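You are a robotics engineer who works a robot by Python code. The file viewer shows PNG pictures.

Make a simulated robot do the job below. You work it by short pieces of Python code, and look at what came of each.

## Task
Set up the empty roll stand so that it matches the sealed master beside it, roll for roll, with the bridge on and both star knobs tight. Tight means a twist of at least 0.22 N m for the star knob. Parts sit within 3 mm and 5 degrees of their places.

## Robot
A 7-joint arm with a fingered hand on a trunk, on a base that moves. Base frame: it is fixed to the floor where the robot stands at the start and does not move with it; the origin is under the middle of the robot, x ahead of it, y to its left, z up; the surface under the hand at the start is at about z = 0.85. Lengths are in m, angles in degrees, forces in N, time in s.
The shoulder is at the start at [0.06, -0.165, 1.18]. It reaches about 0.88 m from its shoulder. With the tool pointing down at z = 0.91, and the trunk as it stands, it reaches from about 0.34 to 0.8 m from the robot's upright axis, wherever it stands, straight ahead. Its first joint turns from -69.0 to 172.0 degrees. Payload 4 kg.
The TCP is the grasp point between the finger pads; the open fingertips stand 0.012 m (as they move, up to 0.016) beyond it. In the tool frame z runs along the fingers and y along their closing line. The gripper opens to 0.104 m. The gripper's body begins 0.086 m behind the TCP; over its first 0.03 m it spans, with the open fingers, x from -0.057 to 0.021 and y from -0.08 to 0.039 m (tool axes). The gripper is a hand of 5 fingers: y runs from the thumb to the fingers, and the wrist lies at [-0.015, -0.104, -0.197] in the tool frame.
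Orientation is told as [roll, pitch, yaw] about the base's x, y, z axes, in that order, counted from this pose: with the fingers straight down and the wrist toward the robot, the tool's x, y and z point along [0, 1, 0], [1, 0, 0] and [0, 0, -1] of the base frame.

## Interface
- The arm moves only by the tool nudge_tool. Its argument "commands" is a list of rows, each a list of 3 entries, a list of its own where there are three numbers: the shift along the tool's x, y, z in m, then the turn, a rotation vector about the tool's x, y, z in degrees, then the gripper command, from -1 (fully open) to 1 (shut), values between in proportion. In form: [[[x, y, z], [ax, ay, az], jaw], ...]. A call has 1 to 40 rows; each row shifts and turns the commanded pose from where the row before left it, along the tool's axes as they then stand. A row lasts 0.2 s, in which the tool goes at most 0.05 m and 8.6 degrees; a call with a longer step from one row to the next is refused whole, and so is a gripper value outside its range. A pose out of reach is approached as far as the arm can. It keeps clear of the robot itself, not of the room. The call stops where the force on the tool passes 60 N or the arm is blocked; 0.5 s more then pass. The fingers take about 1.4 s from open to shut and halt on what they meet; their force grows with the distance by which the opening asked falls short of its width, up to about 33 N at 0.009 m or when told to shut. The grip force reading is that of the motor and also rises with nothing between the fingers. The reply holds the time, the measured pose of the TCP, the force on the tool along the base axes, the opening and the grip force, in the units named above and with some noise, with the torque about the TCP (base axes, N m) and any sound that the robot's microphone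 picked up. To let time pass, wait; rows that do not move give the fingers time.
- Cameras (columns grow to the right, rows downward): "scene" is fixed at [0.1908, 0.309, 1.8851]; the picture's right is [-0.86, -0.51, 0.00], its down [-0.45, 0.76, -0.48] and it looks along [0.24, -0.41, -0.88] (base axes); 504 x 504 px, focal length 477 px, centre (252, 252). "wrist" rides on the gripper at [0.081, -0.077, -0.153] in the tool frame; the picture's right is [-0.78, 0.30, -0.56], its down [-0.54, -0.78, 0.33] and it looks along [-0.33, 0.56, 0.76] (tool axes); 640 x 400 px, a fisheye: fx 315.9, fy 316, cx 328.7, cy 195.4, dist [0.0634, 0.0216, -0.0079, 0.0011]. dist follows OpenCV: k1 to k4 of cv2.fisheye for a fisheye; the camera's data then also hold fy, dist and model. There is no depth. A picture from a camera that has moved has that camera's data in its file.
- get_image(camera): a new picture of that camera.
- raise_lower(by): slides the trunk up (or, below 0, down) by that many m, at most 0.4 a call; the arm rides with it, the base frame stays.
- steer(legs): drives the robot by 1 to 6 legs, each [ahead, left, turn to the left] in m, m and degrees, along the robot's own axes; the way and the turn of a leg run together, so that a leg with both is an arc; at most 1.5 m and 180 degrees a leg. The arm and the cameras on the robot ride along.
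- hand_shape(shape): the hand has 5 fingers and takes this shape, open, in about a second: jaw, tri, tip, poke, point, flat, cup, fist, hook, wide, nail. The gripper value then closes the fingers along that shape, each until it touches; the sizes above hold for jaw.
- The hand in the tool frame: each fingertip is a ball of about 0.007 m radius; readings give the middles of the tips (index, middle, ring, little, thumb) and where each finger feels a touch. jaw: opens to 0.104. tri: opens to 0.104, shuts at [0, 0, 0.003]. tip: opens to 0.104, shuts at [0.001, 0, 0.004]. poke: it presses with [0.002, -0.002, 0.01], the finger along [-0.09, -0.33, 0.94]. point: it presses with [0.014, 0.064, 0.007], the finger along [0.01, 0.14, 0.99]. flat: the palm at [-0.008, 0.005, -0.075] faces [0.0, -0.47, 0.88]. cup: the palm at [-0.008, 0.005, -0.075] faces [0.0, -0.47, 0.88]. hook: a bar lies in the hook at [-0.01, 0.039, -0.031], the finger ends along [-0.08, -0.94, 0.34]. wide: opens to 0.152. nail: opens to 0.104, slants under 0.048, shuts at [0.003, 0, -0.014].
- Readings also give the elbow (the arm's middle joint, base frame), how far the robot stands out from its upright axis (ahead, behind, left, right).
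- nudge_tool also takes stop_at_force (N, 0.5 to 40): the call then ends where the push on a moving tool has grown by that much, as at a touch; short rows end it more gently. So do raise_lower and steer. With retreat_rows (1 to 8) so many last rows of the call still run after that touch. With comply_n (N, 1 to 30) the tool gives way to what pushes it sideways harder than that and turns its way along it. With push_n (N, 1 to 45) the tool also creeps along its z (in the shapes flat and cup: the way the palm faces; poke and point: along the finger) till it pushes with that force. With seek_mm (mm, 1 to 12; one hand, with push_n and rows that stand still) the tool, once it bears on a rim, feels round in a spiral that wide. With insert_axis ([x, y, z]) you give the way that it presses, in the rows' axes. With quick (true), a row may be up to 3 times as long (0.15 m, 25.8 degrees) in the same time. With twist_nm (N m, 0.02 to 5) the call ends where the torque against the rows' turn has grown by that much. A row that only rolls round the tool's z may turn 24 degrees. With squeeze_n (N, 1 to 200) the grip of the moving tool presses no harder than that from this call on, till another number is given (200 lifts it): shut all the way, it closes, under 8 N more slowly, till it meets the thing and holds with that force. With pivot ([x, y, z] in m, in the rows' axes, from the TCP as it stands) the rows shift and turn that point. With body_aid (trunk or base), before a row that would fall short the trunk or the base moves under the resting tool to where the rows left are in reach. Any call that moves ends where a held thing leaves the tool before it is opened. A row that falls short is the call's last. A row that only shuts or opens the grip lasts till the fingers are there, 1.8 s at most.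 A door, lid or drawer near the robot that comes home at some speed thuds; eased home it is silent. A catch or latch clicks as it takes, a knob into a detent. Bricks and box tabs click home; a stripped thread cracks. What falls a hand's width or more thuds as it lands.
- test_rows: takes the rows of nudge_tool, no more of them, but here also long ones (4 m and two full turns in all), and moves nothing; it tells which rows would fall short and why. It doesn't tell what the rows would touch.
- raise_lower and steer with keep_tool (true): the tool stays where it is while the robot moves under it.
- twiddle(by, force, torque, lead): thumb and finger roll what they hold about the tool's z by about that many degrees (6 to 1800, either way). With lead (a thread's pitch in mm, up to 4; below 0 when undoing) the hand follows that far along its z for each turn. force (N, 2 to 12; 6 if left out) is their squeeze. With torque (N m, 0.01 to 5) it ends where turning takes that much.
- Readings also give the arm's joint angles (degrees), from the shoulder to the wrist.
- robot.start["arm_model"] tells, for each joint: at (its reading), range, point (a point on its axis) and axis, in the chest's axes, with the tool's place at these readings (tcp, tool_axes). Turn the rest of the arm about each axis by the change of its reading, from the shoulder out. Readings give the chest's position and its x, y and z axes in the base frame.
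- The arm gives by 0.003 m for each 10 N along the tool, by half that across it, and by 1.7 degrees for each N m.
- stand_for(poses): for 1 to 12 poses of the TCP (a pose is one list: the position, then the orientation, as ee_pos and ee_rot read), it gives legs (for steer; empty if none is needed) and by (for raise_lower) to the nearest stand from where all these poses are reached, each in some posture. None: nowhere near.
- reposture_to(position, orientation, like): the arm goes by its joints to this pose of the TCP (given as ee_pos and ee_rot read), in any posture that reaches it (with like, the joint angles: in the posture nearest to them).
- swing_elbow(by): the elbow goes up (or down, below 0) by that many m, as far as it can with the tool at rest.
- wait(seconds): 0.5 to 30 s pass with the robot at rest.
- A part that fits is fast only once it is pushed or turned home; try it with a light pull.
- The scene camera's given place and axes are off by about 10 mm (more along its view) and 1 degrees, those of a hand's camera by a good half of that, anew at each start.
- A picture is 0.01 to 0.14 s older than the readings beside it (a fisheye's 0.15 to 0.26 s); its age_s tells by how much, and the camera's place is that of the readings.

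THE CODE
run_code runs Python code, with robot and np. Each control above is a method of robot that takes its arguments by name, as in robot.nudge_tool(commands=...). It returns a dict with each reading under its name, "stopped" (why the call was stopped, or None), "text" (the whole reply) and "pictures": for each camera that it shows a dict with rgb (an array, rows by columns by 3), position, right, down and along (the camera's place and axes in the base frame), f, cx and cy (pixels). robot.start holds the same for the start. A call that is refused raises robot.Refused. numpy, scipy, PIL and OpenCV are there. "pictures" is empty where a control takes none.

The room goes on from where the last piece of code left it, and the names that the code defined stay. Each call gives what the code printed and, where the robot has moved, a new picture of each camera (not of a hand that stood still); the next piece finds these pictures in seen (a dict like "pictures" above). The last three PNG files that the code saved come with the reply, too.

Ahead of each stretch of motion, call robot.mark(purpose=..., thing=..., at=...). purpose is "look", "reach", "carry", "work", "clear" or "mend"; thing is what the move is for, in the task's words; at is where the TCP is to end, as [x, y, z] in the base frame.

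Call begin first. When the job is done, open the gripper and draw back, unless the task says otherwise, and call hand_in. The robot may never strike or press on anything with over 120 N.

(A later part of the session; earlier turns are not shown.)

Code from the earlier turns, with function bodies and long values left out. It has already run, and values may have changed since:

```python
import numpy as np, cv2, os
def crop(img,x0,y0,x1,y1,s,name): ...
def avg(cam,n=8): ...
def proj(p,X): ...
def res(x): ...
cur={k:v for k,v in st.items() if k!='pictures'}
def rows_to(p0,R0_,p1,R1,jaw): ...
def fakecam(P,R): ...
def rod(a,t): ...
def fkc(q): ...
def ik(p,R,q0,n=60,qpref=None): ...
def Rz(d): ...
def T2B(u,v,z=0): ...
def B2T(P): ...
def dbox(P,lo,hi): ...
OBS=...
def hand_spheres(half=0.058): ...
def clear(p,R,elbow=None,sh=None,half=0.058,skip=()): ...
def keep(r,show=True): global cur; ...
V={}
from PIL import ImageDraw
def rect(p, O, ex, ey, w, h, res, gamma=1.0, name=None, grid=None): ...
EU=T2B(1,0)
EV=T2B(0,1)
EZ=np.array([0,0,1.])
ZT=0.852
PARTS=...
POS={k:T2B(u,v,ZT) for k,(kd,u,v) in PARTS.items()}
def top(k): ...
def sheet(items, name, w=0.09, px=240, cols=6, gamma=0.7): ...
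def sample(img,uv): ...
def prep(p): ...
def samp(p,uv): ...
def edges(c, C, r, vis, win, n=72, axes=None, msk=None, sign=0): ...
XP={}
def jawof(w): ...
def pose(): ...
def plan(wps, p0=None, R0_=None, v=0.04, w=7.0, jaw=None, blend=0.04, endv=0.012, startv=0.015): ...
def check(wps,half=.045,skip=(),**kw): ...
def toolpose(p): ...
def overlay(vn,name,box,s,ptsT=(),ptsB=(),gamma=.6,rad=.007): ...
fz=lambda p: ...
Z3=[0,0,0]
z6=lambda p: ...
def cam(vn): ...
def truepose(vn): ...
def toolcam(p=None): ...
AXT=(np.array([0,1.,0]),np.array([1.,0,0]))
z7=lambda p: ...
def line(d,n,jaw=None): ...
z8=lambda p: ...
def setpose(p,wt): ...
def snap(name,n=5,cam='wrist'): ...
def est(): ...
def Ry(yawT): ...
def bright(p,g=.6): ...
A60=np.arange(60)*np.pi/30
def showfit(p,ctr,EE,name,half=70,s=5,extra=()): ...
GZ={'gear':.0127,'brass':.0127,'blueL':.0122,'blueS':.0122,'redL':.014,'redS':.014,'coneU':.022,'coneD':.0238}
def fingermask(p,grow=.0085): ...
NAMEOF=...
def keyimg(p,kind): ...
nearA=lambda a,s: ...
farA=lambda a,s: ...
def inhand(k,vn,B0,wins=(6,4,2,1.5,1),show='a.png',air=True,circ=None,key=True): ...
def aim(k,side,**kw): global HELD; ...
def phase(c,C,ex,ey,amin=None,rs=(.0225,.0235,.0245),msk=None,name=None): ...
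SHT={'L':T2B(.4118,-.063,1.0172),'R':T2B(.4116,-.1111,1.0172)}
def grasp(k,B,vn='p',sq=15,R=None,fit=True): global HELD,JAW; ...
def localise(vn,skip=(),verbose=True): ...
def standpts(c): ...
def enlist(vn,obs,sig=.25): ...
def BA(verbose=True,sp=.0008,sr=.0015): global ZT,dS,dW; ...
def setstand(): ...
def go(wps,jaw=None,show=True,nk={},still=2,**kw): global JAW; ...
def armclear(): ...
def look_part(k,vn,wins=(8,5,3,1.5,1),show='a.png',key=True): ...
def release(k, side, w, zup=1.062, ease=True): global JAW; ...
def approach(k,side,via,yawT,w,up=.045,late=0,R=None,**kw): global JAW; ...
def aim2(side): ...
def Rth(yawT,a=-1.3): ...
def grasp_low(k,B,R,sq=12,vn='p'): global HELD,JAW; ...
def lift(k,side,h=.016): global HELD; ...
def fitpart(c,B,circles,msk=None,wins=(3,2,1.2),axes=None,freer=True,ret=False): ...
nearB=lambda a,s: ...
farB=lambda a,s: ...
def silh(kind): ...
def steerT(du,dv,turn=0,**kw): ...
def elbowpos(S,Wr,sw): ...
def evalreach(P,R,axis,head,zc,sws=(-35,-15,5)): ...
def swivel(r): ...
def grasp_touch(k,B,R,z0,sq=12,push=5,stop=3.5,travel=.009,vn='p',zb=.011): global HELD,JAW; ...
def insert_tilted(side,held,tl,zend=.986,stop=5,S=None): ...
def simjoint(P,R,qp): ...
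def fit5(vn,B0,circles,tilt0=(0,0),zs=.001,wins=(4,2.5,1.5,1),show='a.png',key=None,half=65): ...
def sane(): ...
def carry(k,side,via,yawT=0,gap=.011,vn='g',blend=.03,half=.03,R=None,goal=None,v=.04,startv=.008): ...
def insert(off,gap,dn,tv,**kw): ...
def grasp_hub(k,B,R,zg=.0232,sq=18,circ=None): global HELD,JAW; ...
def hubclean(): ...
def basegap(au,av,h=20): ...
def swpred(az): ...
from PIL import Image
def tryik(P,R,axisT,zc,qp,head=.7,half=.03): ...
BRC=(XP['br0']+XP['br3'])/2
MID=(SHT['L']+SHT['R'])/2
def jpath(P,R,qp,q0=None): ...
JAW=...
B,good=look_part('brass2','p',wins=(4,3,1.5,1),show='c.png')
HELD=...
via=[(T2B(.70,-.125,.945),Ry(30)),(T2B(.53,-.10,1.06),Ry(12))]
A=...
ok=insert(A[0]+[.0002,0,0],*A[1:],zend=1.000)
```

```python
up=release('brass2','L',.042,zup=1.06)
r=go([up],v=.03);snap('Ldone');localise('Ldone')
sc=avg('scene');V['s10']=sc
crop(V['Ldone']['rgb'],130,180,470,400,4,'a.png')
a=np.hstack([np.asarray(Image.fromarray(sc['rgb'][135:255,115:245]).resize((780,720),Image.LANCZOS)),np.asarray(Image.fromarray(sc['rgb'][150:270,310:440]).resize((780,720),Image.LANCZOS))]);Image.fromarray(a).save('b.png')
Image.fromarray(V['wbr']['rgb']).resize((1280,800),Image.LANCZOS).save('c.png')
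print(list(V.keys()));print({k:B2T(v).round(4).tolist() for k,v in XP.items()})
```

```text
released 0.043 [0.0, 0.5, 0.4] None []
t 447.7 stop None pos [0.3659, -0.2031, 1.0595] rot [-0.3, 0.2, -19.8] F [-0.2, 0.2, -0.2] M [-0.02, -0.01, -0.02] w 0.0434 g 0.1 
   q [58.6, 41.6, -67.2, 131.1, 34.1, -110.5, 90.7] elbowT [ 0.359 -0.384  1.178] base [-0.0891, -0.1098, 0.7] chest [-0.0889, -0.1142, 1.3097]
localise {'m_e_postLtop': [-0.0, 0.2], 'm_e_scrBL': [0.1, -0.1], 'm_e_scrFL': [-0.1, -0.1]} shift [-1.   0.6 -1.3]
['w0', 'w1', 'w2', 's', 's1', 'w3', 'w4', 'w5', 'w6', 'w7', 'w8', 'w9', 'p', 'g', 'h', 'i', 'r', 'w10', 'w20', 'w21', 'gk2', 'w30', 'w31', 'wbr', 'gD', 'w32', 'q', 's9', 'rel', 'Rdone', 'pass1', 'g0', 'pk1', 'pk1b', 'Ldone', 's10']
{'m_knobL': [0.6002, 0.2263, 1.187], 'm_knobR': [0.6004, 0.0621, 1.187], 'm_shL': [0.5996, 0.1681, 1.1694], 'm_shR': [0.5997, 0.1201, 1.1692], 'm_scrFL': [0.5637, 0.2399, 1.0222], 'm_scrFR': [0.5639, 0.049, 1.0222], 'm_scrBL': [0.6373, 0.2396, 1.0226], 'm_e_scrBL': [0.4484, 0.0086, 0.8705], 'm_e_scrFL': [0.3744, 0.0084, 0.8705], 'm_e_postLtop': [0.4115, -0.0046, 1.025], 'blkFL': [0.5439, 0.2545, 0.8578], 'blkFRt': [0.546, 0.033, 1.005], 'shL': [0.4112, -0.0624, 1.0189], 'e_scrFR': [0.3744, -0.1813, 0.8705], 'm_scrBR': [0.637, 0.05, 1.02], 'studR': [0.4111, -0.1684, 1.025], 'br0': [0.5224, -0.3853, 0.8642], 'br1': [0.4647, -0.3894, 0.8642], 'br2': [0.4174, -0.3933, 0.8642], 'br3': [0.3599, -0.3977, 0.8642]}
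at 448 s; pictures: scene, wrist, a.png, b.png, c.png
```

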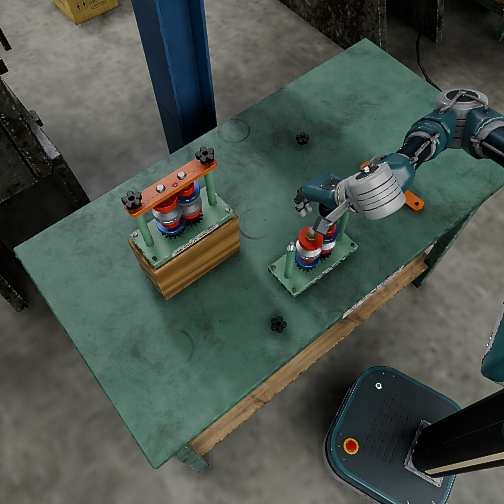

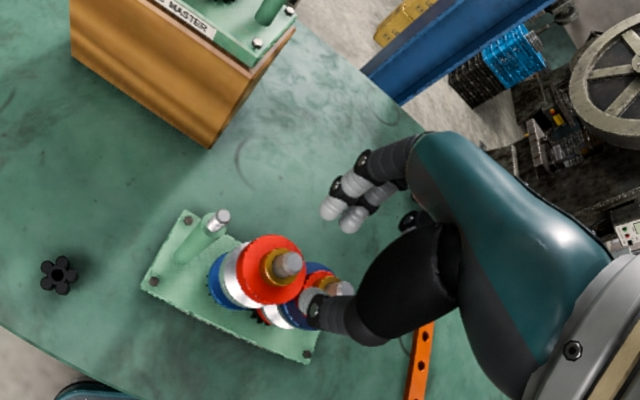

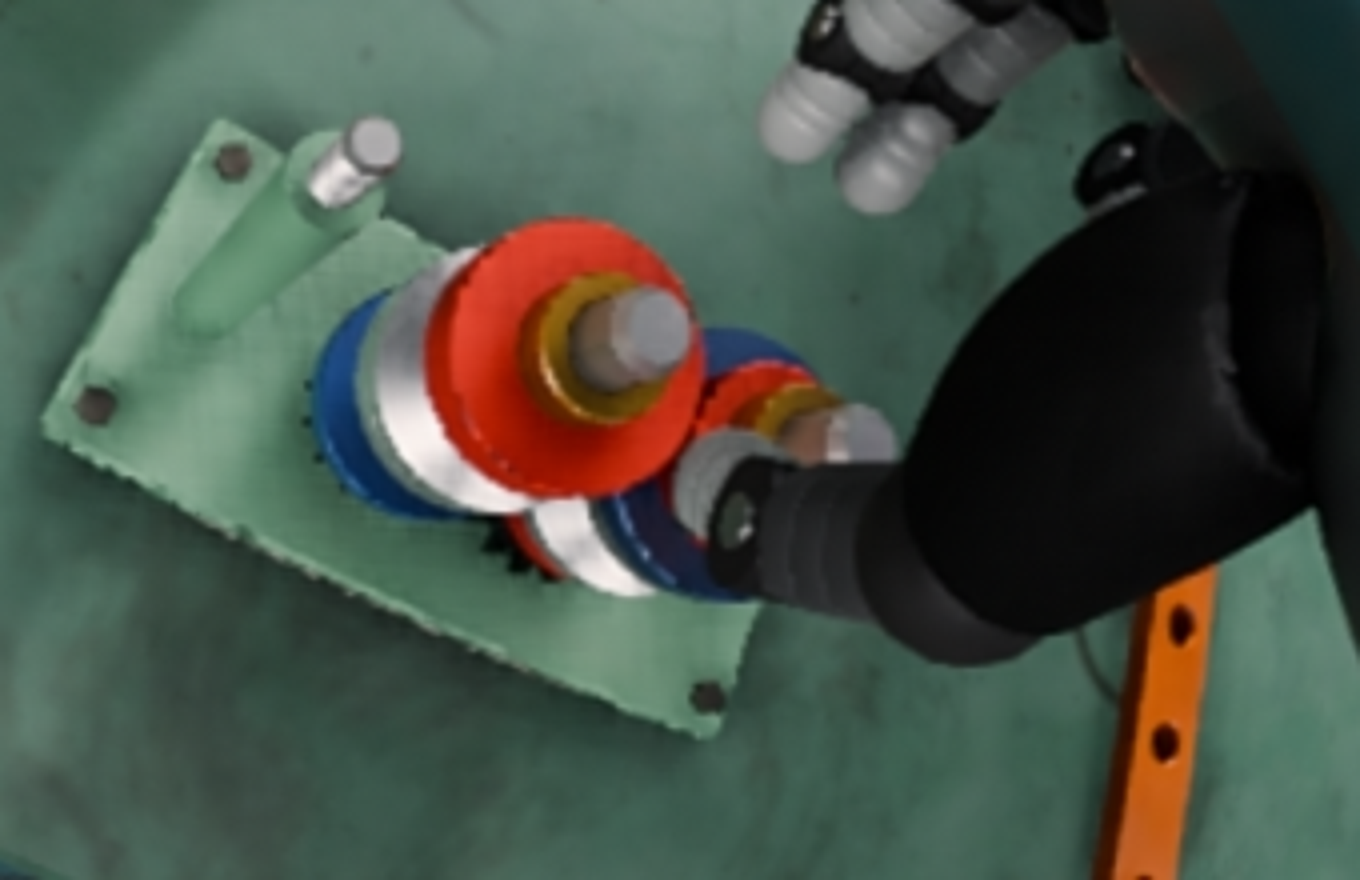

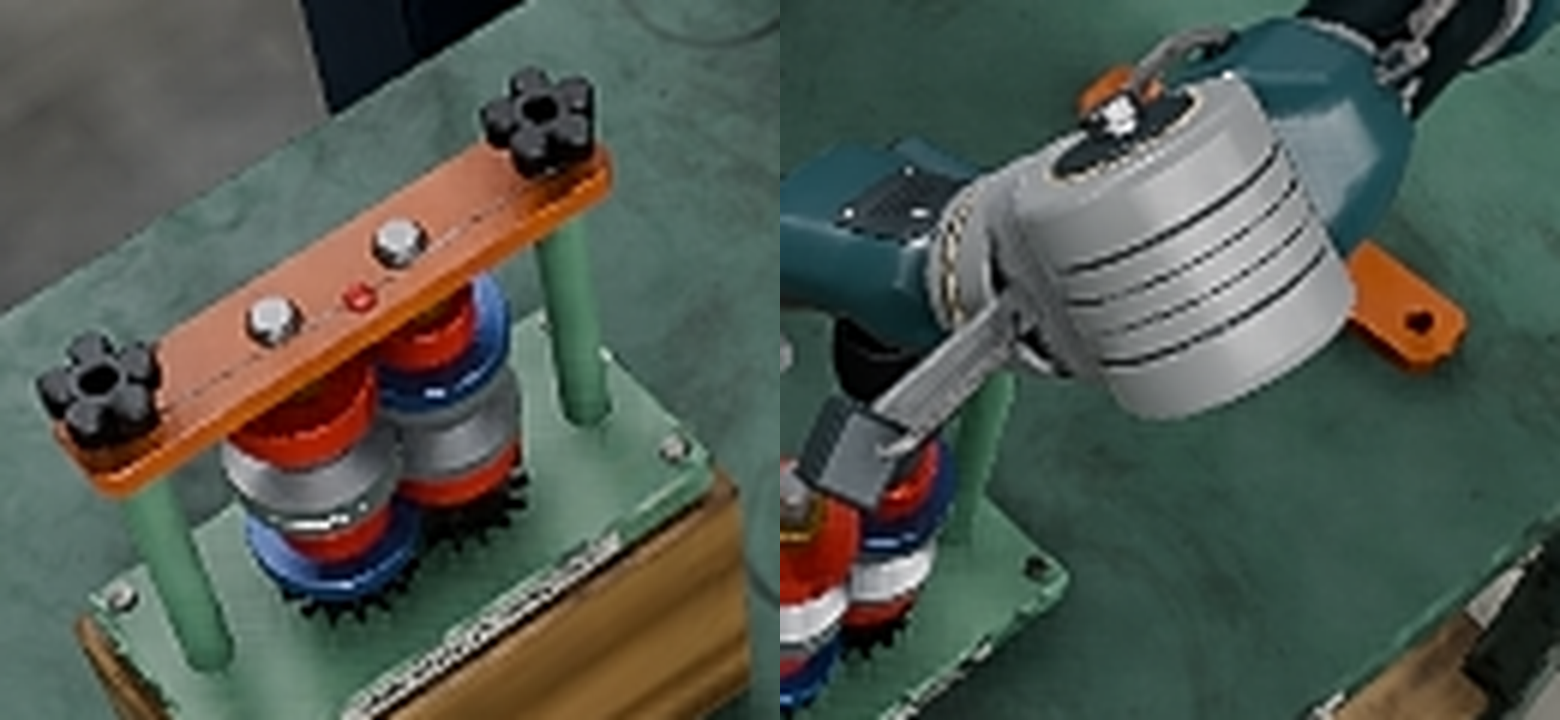

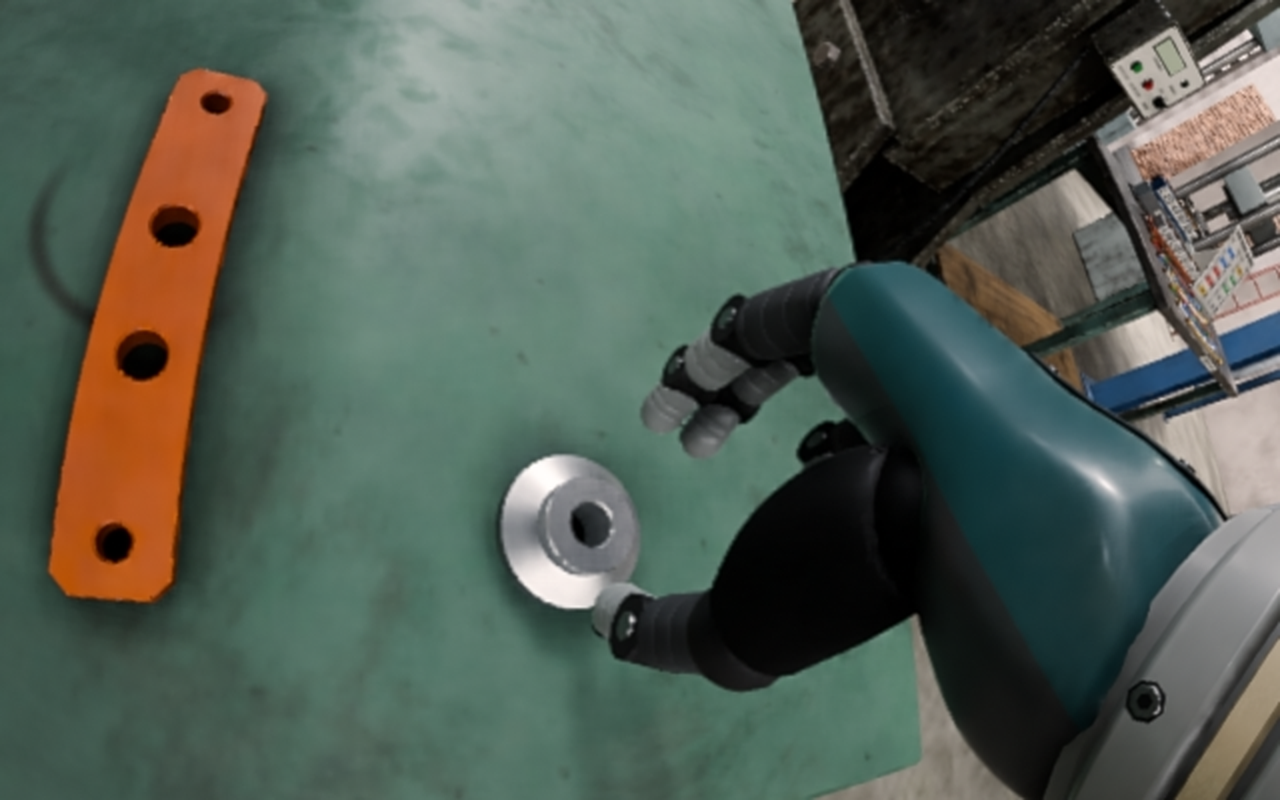

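```python
def ringfit(vn,C,r,zs,sign=0):
    c=cam(vn);m=fingermask(V[vn],.008);out=[]
    th=np.linspace(0,2*np.pi,120,endpoint=False);D=np.stack([np.cos(th),np.sin(th),0*th],1);im=V[vn]['rgbf'].astype(np.float32)
    for z in zs:
        P0=np.array([C[0],C[1],z]);a=proj(c,P0+(r-.0008)*D).astype(np.float32);b=proj(c,P0+(r+.0008)*D).astype(np.float32)
        ok=m[a[:,1].astype(int),a[:,0].astype(int)]==0
        A_=cv2.remap(im,a[None,:,0],a[None,:,1],cv2.INTER_LINEAR)[0];B_=cv2.remap(im,b[None,:,0],b[None,:,1],cv2.INTER_LINEAR)[0]
        out.append(np.linalg.norm(A_-B_,axis=1)[ok].mean())
    return zs[int(np.argmax(out))].round(4),round(float(max(out)),1)
zs=np.arange(.95,1.015,.0005)
print('L red top',ringfit('Ldone',SHT['L'],.027,zs[zs>.975]),'L brass top',ringfit('Ldone',SHT['L'],.0139,zs[zs>.99]))
print('R blue top',ringfit('Rdone',SHT['R'],.03,zs[zs>.963]),'R red top',ringfit('Rdone',SHT['R'],.02,zs[zs>.978]),'R brass top',ringfit('Rdone',SHT['R'],.0139,zs[zs>.99]))
ims=[]
for vn,S,cs_ in[('Ldone','L',[(.027,.9865),(.027,.9705),(.0139,.9985),(.0139,.9865)]),('Rdone','R',[(.03,.9705),(.03,.9605),(.02,.9865),(.02,.9705),(.0139,.9985)])]:
    c=cam(vn);ctr=proj(c,SHT[S]-[0,0,.035])[0];x0,y0=int(ctr[0]-55),int(ctr[1]-55);I=Image.fromarray(V[vn]['rgb'][y0:y0+110,x0:x0+110]).resize((770,770),Image.BICUBIC);d=ImageDraw.Draw(I)
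    for r_,z in cs_:
        for u in proj(c,SHT[S]*[1,1,0]+[0,0,z]+r_*np.stack([np.cos(A60),np.sin(A60),0*A60],1)): x,y=(u[0]-x0+.5)*7,(u[1]-y0+.5)*7;d.ellipse([x-1.5,y-1.5,x+1.5,y+1.5],fill=(0,255,255))
    ims.append(np.asarray(I))
Image.fromarray(np.hstack(ims)).save('a.png')
bs=[np.asarray(rect(cam(vn),BRC*[1,1,0]+[0,0,.8616],-EV,EU,.08,.25,.0003,gamma=.7,grid=.02)) for vn in('wbr','pass1','Rdone','s10','s9')]
Image.fromarray(np.hstack(bs)).save('b.png')
```

```text
L red top (np.float64(0.9755), 77.5) L brass top (np.float64(1.0025), 50.2)
R blue top (np.float64(0.9635), 52.8) R red top (np.float64(0.987), 61.9) R brass top (np.float64(1.003), 48.1)
at 448 s; pictures: a.png, b.png
```

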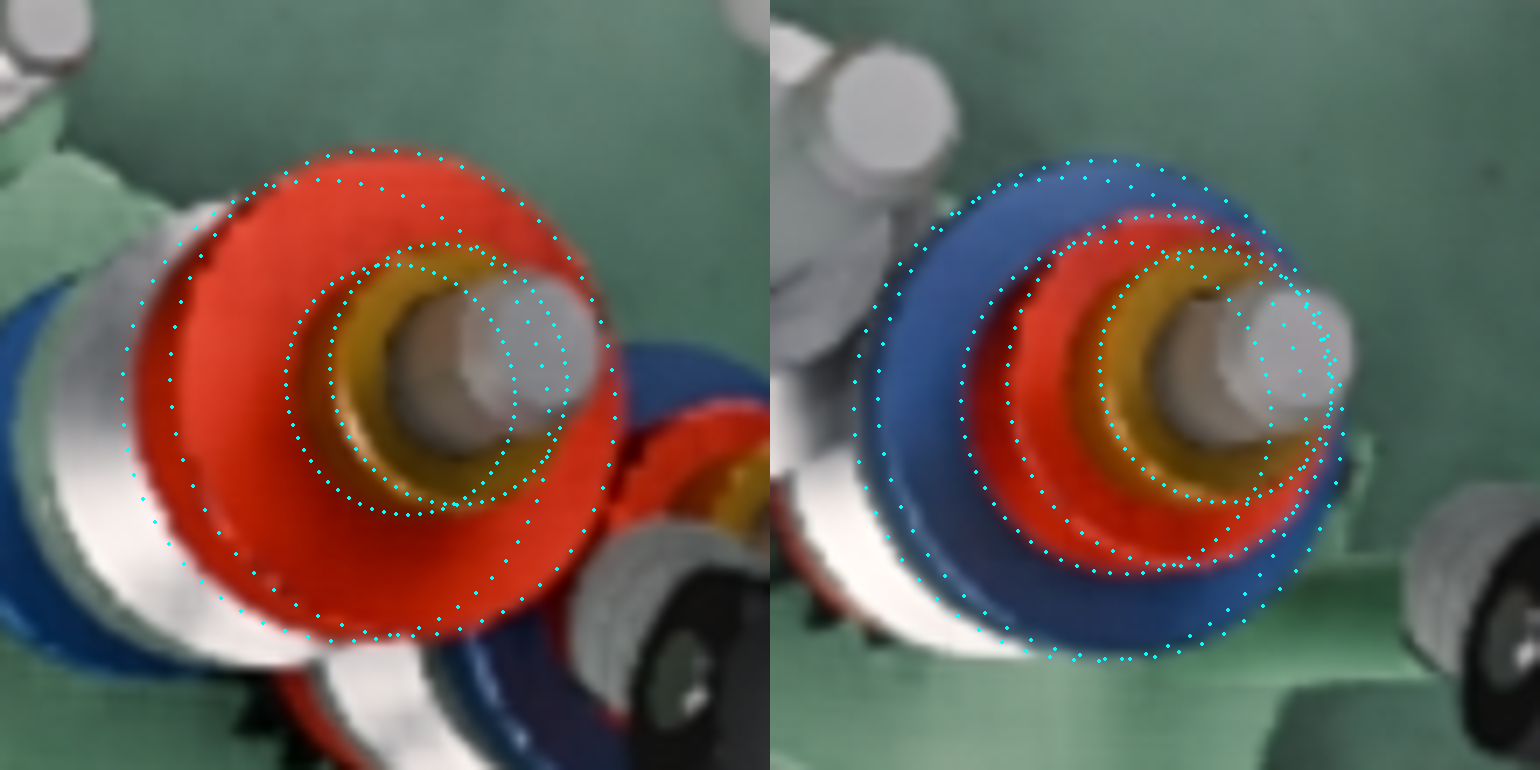

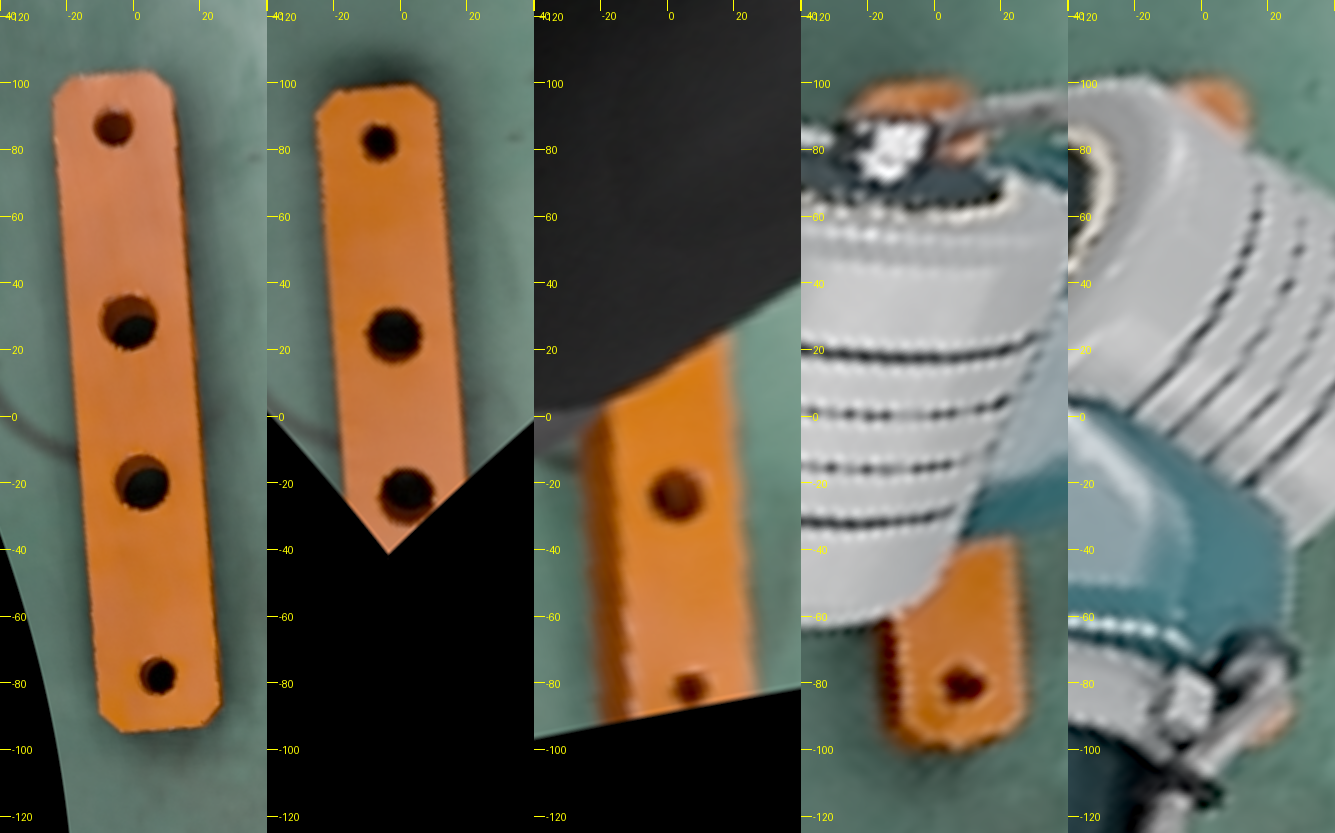

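```python
POS['bridge']=T2B(.442,-.391,ZT);PARTS['bridge']=('bridge',.442,-.391);NAMEOF['bridge']='bridge';GZ['bridge']=.013
BY=-85.7
via=[(T2B(.445,-.19,1.062),Ry(-35)),(T2B(.448,-.33,1.01),Ry(-75))]
wps=via+[(POS['bridge']+[0,0,.013+.045],Ry(BY))]
rows,poses=plan(wps,blend=.04);ax=cur['robot x, y, heading'];zc=cur['chest position'][2]
print(len(rows),robot.test_rows(commands=rows+line([0,0,.046],2))['text'].split('\n')[0])
for P_,R_ in poses[1::2]+[(POS['bridge']+[0,0,.0135],Ry(BY))]: print(B2T(P_).round(3),evalreach(P_,R_,ax[:2],ax[2],zc,sws=(-35,-10,15)))
print(tryik(POS['bridge']+[0,0,.013],Ry(BY),B2T(ax[:2]+[0])[:2],zc,[20,70,-60,105,15,-60,140]))
print([l for l in cur if 'turn' in l],cur["joints allow a turn about the tool's z of"])
```

```text
16 every row is in reach
[ 0.42  -0.093  1.06 ] (np.float64(0.309), [('stand', 0.023, 'hand'), ('stand', 0.023, 'hand'), ('stand', 0.023, 'hand')])
[ 0.433 -0.141  1.061] (np.float64(0.309), [('stand', 0.016, 'hand'), ('stand', 0.016, 'hand'), ('stand', 0.016, 'hand')])
[ 0.444 -0.19   1.06 ] (np.float64(0.315), [('stand', 0.014, 'hand'), ('stand', 0.014, 'hand'), ('stand', 0.014, 'hand')])
[ 0.446 -0.239  1.044] (np.float64(0.324), [('stand', 0.015, 'hand'), ('stand', 0.015, 'hand'), ('stand', 0.015, 'hand')])
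[ 0.447 -0.287  1.026] (np.float64(0.339), [('stand', 0.058, 'hand'), ('stand', 0.058, 'hand'), ('stand', 0.058, 'hand')])
[ 0.447 -0.334  0.999] (np.float64(0.362), [('stand', 0.086, 'hand'), ('stand', 0.086, 'hand'), ('stand', 0.086, 'hand')])
[ 0.444 -0.373  0.938] (np.float64(0.392), [('stand', 0.082, 'wrist'), ('stand', 0.082, 'wrist'), ('stand', 0.082, 'wrist')])
[ 0.442 -0.391  0.908] (np.float64(0.411), [('stand', 0.075, 'wrist'), ('stand', 0.075, 'wrist'), ('stand', 0.075, 'wrist')])
[ 0.442 -0.391  0.863] (np.float64(0.434), [('stand', 0.056, 'wrist'), ('stand', 0.056, 'wrist'), ('stand', 0.056, 'wrist')])
([25, 67, -57, 106, 39, -100, 145], 'err', np.float64(0.0), 'mg', 15, 'L', np.float64(0.431), 'el', [0.25, -0.53, 1.18], ('stand', (0.056, 'wrist')))
["joints allow a turn about the tool's z of"] [70.0, -260.0]
at 448 s; pictures: scene, wrist
```

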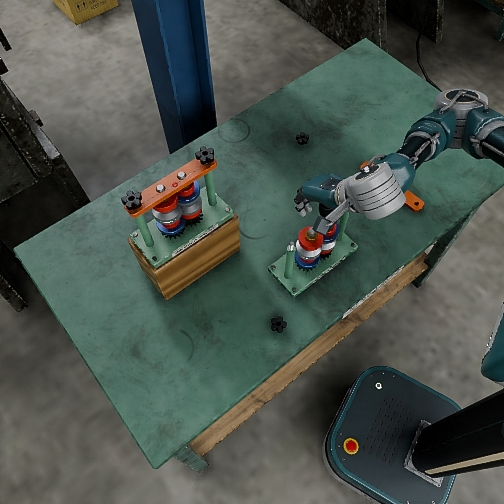

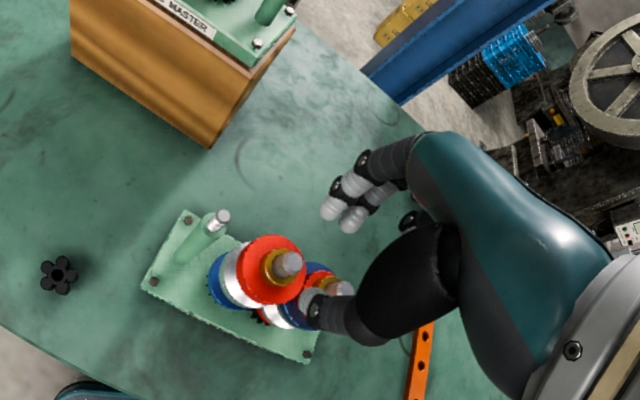

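```python
robot.mark(purpose='reach',thing='bridge',at=[float(a) for a in POS['bridge']+[0,0,.013]])
via=[(T2B(.447,-.225,1.062),Ry(-45)),(T2B(.448,-.35,1.0),Ry(-78))]
wps=via+[(POS['bridge']+[0,0,.013+.045],Ry(BY))]
if check(wps,half=.036,blend=.04):
    r=go(wps,jaw=jawof(.056),blend=.04);print(armclear());snap('p');V['pbr']=V['p']
    sc=avg('scene');V['s11']=sc
    rect(cam('p'),POS['bridge']+[0,0,.012],-EV,EU,.1,.25,.0003,gamma=.7,grid=.02,name='a.png')
    a=np.hstack([np.asarray(Image.fromarray(sc['rgb'][135:255,115:245]).resize((780,720),Image.LANCZOS)),np.asarray(Image.fromarray(sc['rgb'][185:305,250:380]).resize((780,720),Image.LANCZOS))]);Image.fromarray(a).save('b.png')
```

```text
16 rows; clear ('stand', (0.015, 'hand')) ; every row is in reach
t 451.6 stop None pos [0.2796, -0.5169, 0.9075] rot [-0.1, 0.2, -105.8] F [-0.2, -0.2, 0.4] M [0.0, -0.01, 0.02] w 0.0543 g 0.1 
   q [60.5, 74.0, -93.0, 111.9, 51.4, -97.1, 152.6] elbowT [ 0.27  -0.534  1.248] base [-0.0891, -0.1098, 0.7] chest [-0.0902, -0.1156, 1.3067]
('stand', (0.075, 'wrist'))
at 452 s; pictures: scene, wrist, a.png, b.png
```

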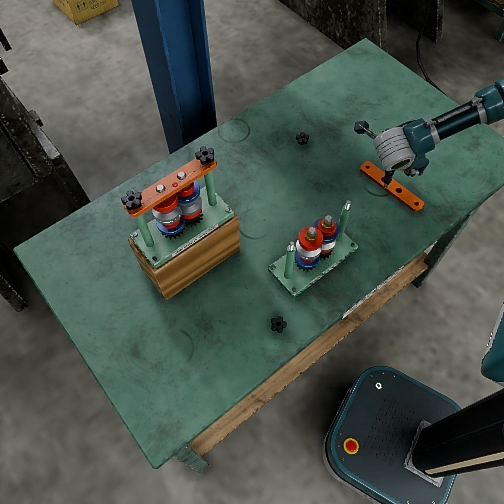

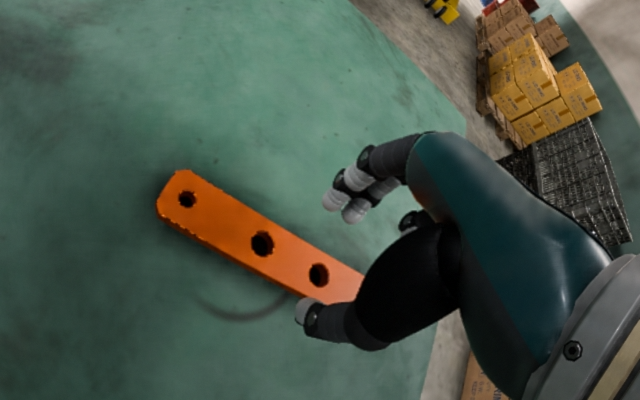

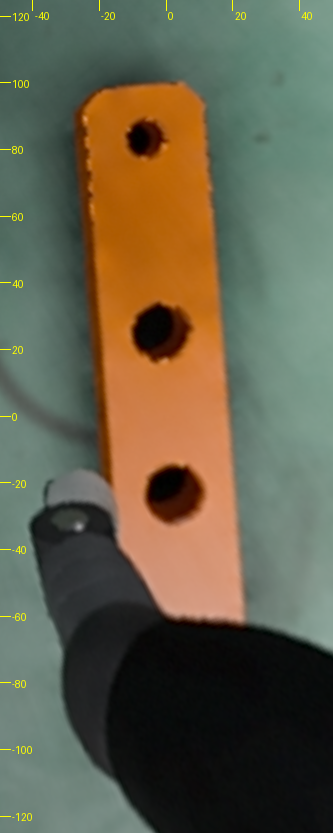

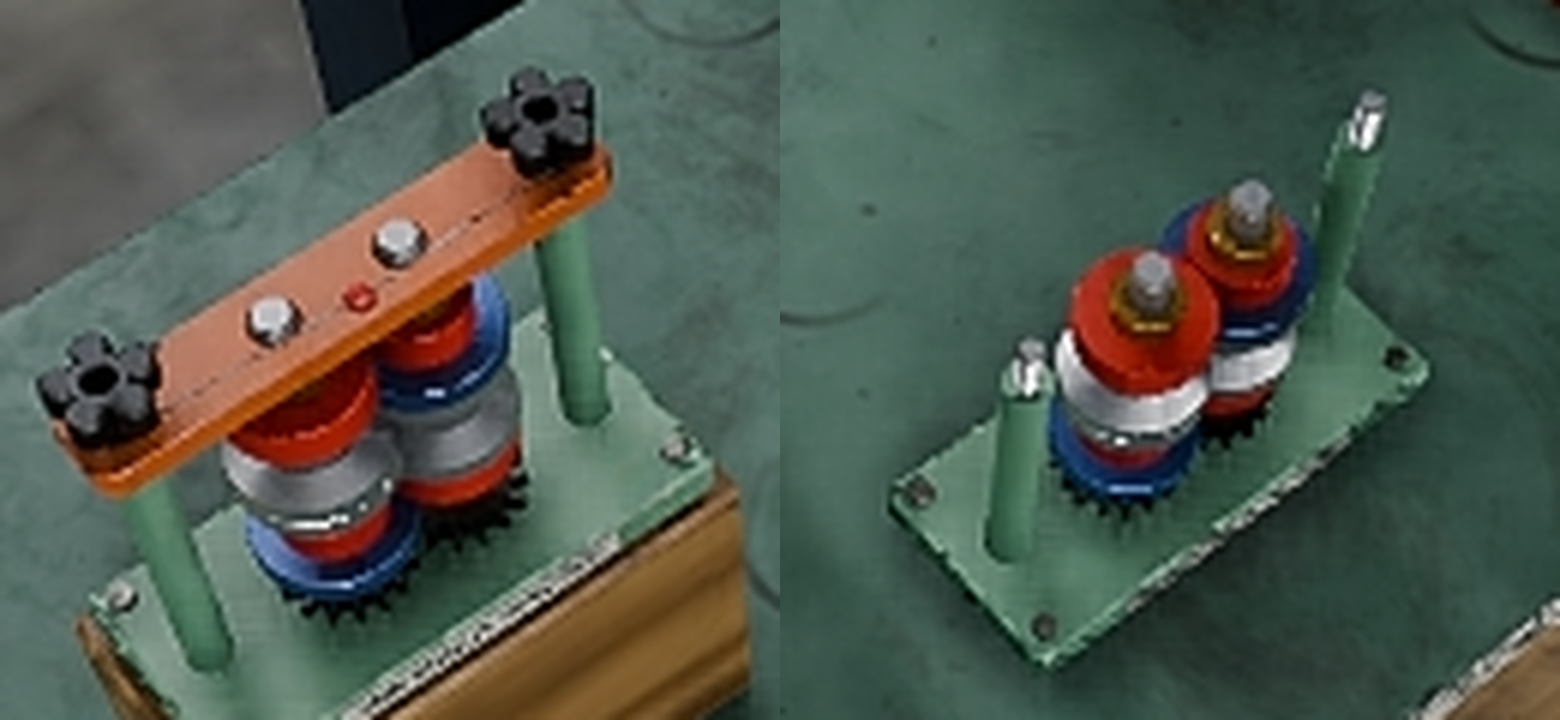

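```python
HS=np.array([.0819,.02405,-.02405,-.0819]);HR=np.array([.0055,.0083,.0083,.0055])
def fitholes(c,C,ex,ey,msk,idx=(0,1,2),wins=(4,2.5,1.5,1)):
    out=[];EEs=[]
    for i in idx:
        B,rs,n,e,EE=fitpart(c,C+HS[i]*ex,[(HR[i],0,'all',1)],msk=msk,wins=wins,axes=(ex,ey),ret=True);out.append(B);EEs+=EE
        print(' hole',i,'d',(np.array([(B-C)@ex-HS[i],(B-C)@ey])*1e3).round(2),'r',(rs*1e3).round(2),n,round(e,2))
    return np.array(out),EEs
p=V['p'];c=cam('p');m=fingermask(p,.007)
ex=Ry(BY)[:,0];ey=np.cross(EZ,ex)
Hs,EE=fitholes(c,POS['bridge']+[0,0,.012],ex,ey,m)
d=Hs[0]-Hs[2];print('len',np.linalg.norm(d),np.linalg.norm(Hs[1]-Hs[2]),'dirT',np.degrees(np.arctan2(d[1],d[0]))+20,'centre',B2T((Hs[1]+Hs[2])/2))
showfit(p,proj(c,Hs[1])[0],EE,'a.png',half=110,s=4)
```

```text
hole 0 d [ 1.69 -0.1 ] r [5.28] 71 0.19
 hole 1 d [1.1  0.15] r [8.36] 62 0.22
 hole 2 d [ 0.67 -0.5 ] r [8.51] 64 0.18
len 0.10696675433954492 0.04853213271291101 dirT 4.513242799989998 centre [ 0.4429 -0.3911  0.8616]
at 452 s; pictures: a.png
```

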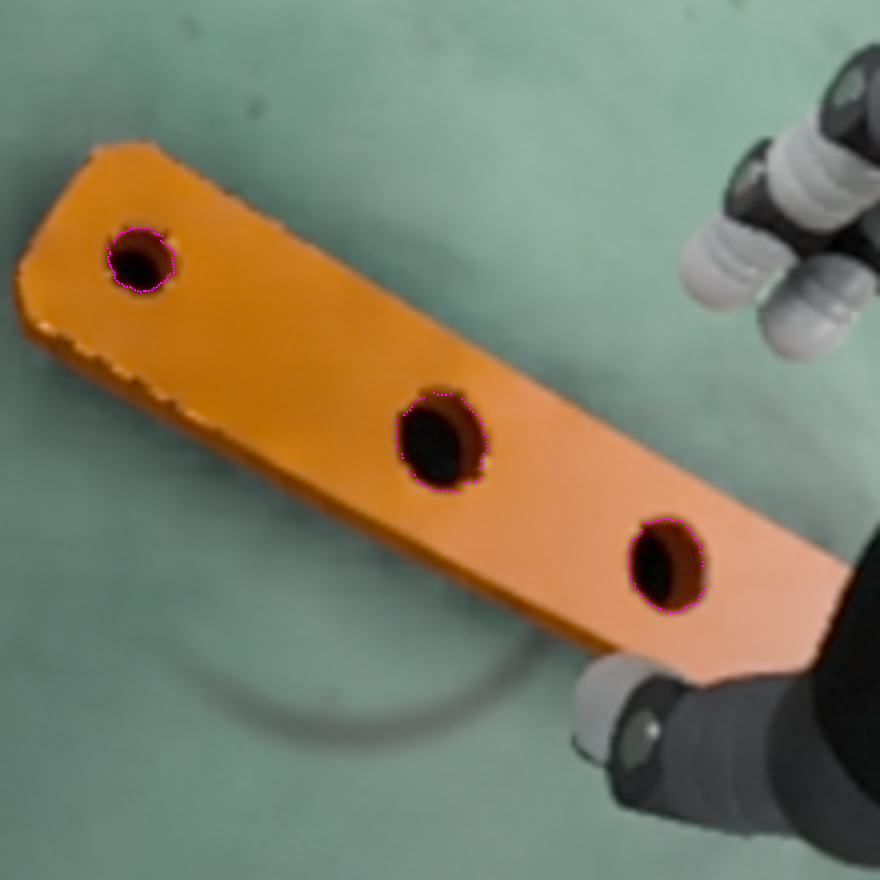

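```python
Bb=T2B(.4434,-.3906,ZT);Rb=Ry(-85.5)
ok=grasp_touch('bridge',Bb+Rb@[0,.0008,0],Rb,.0165,sq=24,push=4,stop=3,travel=.010,zb=.0115);print(ok,HELD,armclear())
```

```text
t 454.4 stop stopped in row 6: the force on the tool changed by as much as was asked; the commanded pose now lies on the row's line, as far along as the tool got pos [0.2838, -0.5199, 0.861] rot [0.1, -0.1, -105.2] F [0.7, -0.6, 0.2] M [0.01, 0.0, -0.02] w 0.0549 g 0.1 
   q [56.1, 70.1, -94.2, 106.0, 48.1, -92.2, 153.9] elbowT [ 0.28  -0.523  1.232] base [-0.0891, -0.1098, 0.7] chest [-0.0901, -0.1156, 1.3066]
[[0.0079, 0.0348, 0.0046], [-0.0083, 0.0344, 0.0044], [-0.0256, -0.0067, -0.056], [-0.0362, -0.0081, -0.0617], [0.0001, -0.0351, 0.0031]] [None, [-0.013, 0.0346, 0.0117], None, None, None]
t 456.7 stop None pos [0.2843, -0.5202, 0.8616] rot [0.2, 0.0, -105.2] F [0.7, 2.0, 2.6] M [0.0, 0.0, -0.05] w 0.03 g 24.0 
   q [56.0, 70.2, -94.2, 106.0, 48.0, -92.1, 154.0] elbowT [ 0.28  -0.523  1.232] base [-0.0891, -0.1097, 0.7] chest [-0.0903, -0.1151, 1.3067]
[[0.0097, 0.0237, 0.0045], [-0.0076, 0.0237, 0.0035], [-0.025, -0.0059, -0.0611], [-0.0354, -0.0069, -0.0665], [0.0002, -0.0209, 0.0027]] [[0.009, 0.0193, 0.0033], [-0.0075, 0.0195, 0.0041], None, None, [-0.0001, -0.0172, 0.0023]]
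True [0.     0.0024 0.0115] ('stand', (0.057, 'wrist'))
at 457 s; pictures: scene, wrist
```

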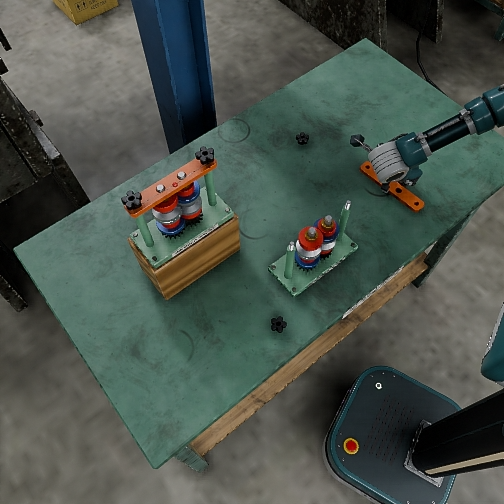

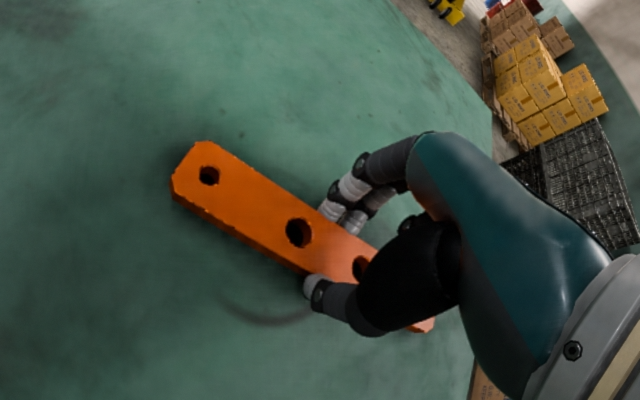

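```python
V['gb0']=V['g'];print(AXT)
def brhand(vn,C=None,show=None):
    p=V[vn];tc=toolcam(p);m=fingermask(p,.007);C=np.array([0,.001,-.0005]) if C is None else C
    Hs,EE=fitholes(tc,C,np.array([1.,0,0]),np.array([0,-1.,0]),m,idx=(0,1))
    d=Hs[0]-Hs[1];print('  H',(Hs*1e3).round(1).tolist(),'len',round(np.linalg.norm(d)*1e3,2),'ang',round(np.degrees(np.arctan2(d[1],d[0])),2),'px',proj(tc,Hs).round(2).tolist())
    if show: showfit(p,proj(tc,Hs[1])[0],EE,show,half=140,s=3)
    return Hs
H0=brhand('gb0')
robot.mark(purpose='carry',thing='bridge onto the posts and shafts',at=[float(a) for a in MID*[1,1,0]+[0,0,1.013]])
r=keep(robot.nudge_tool(commands=line([0,0,-.004],1)+line([0,0,-.014],2)+[[Z3,Z3,JAW]]*2));print(r['fingertips'],r.get('touch'),r.get('mean force'));snap('g')
H1=brhand('g',show='a.png')
```

```text
(array([0., 1., 0.]), array([1., 0., 0.]))
 hole 0 d [-0.62  0.52] r [5.26] 65 0.28
 hole 1 d [-0.71  0.66] r [8.07] 61 0.28
  H [[81.3, 0.5, -0.5], [23.3, 0.3, -0.5]] len 57.94 ang 0.14 px [[209.09, 175.34], [298.91, 232.0]]
t 457.9 stop None pos [0.2832, -0.5199, 0.8781] rot [0.1, 0.0, -105.2] F [0.1, -1.0, -5.7] M [0.03, -0.04, 0.01] w 0.0291 g 23.8 
   q [57.0, 71.8, -93.1, 108.5, 48.8, -94.2, 153.4] elbowT [ 0.279 -0.529  1.237] base [-0.0891, -0.1098, 0.7] chest [-0.0892, -0.1159, 1.3072]
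[[0.0097, 0.0237, 0.0045], [-0.0076, 0.0237, 0.0035], [-0.0253, -0.0051, -0.0656], [-0.0373, -0.005, -0.0705], [0.0002, -0.0209, 0.0027]] [[0.0088, 0.0204, 0.0035], [-0.0077, 0.0201, 0.0038], None, None, [-0.0001, -0.0163, 0.0027]] [0.04, 0.14, -5.78]
 hole 0 d [-0.54  1.92] r [5.29] 60 0.25
 hole 1 d [-0.35  1.32] r [8.13] 64 0.28
  H [[81.4, -0.9, -0.5], [23.7, -0.3, -0.5]] len 57.66 ang -0.6 px [[207.65, 177.32], [298.0, 232.69]]
at 458 s; pictures: scene, wrist, a.png
```

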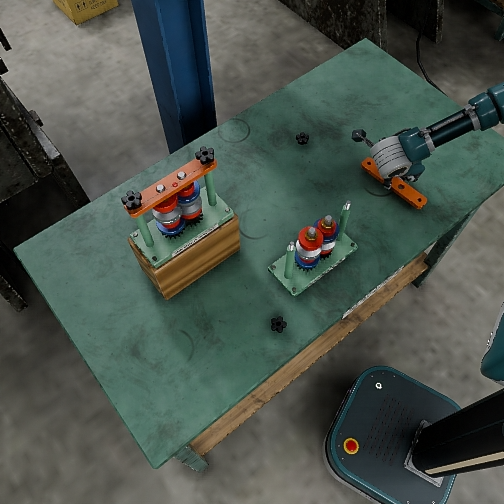

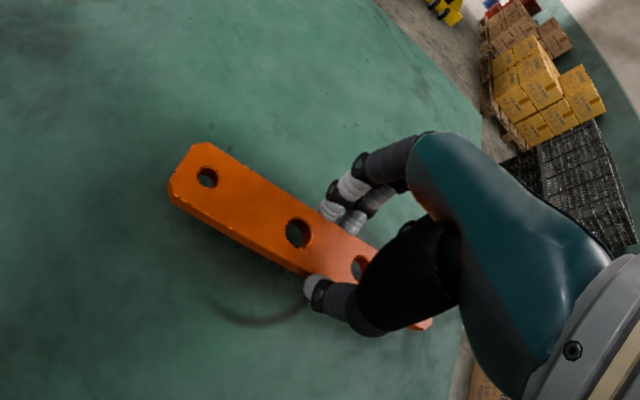

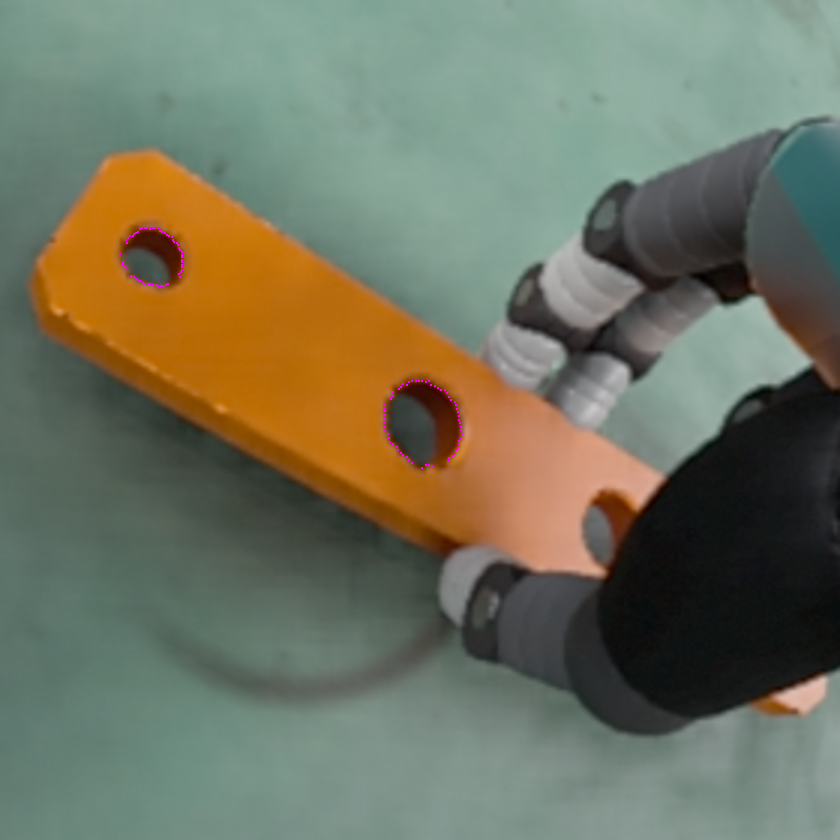

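```python
SL,SR=XP['m_e_postLtop'],XP['studR'];MIDS=(SL+SR)/2
Rg=Ry(-.5);goal=MIDS+[0,0,.009]-Rg@np.array([-.0004,0,.0118])
wps=[(T2B(.445,-.385,.97),Ry(-82)),(T2B(.445,-.31,1.06),Ry(-58)),(goal+[0,0,.017],Rg),(goal,Rg)]
kw=dict(blend=.03,startv=.008,endv=.005,v=.035,w=6.)
rows,poses=plan(wps,**kw)
def brclear(P_,R_):
    X=np.array([[s,y,.0118] for s in np.linspace(-.1,.1,21) for y in(-.018,0,.018)])@R_.T+P_;X=X@Rz(20).T
    return min(dbox(X,(.402,-.178,.85),(.421,.005,1.025)).min(),dbox(X,*OBS['block']).min(),dbox(X,*OBS['stacks']).min())
print([round(brclear(*p_),3) for p_ in poses])
if check(wps,half=.028,skip=('stacks','plate'),**kw):
    r=go(wps,**kw);print(r['fingertips'],r.get('touch'),r.get('mean force'));snap('h');localise('h');H2=brhand('h',show='a.png')
```

```text
[np.float64(0.196), np.float64(0.195), np.float64(0.193), np.float64(0.186), np.float64(0.17), np.float64(0.15), np.float64(0.128), np.float64(0.108), np.float64(0.085), np.float64(0.062), np.float64(0.042), np.float64(0.028), np.float64(0.025), np.float64(0.025), np.float64(0.025), np.float64(0.025), np.float64(0.026), np.float64(0.025), np.float64(0.014), np.float64(0.009)]
20 rows; clear ('stand', (0.011, 'hand')) ; every row is in reach
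t 462.4 stop None pos [0.3606, -0.2216, 1.0466] rot [0.2, -0.1, -20.8] F [-0.4, 0.2, -5.7] M [0.03, 0.05, 0.02] w 0.0284 g 23.7 
   q [76.2, 48.6, -88.5, 133.0, 41.1, -99.5, 103.1] elbowT [ 0.371 -0.412  1.253] base [-0.0891, -0.1098, 0.7] chest [-0.0895, -0.1149, 1.3076]
[[0.0097, 0.0237, 0.0045], [-0.0076, 0.0237, 0.0035], [-0.0253, -0.0044, -0.0652], [-0.0373, -0.005, -0.0705], [0.0013, -0.0208, 0.0033]] [[0.0083, 0.0199, 0.0044], [-0.0072, 0.0202, 0.0043], None, None, [0.0011, -0.0158, 0.0024]] [0.35, -0.13, -6.29]
localise {'m_e_scrFL': [0.0, -0.0], 'e_scrFR': [-0.0, 0.0]} shift [-0.2 -0.8 -0. ]
 hole 0 d [0.14 0.14] r [5.5] 63 0.3
 hole 1 d [0.5 0.6] r [8.15] 65 0.29
  H [[82.0, 0.9, -0.5], [24.5, 0.4, -0.5]] len 57.49 ang 0.46 px [[208.2, 173.99], [297.21, 230.85]]
at 462 s; pictures: scene, wrist, a.png
```

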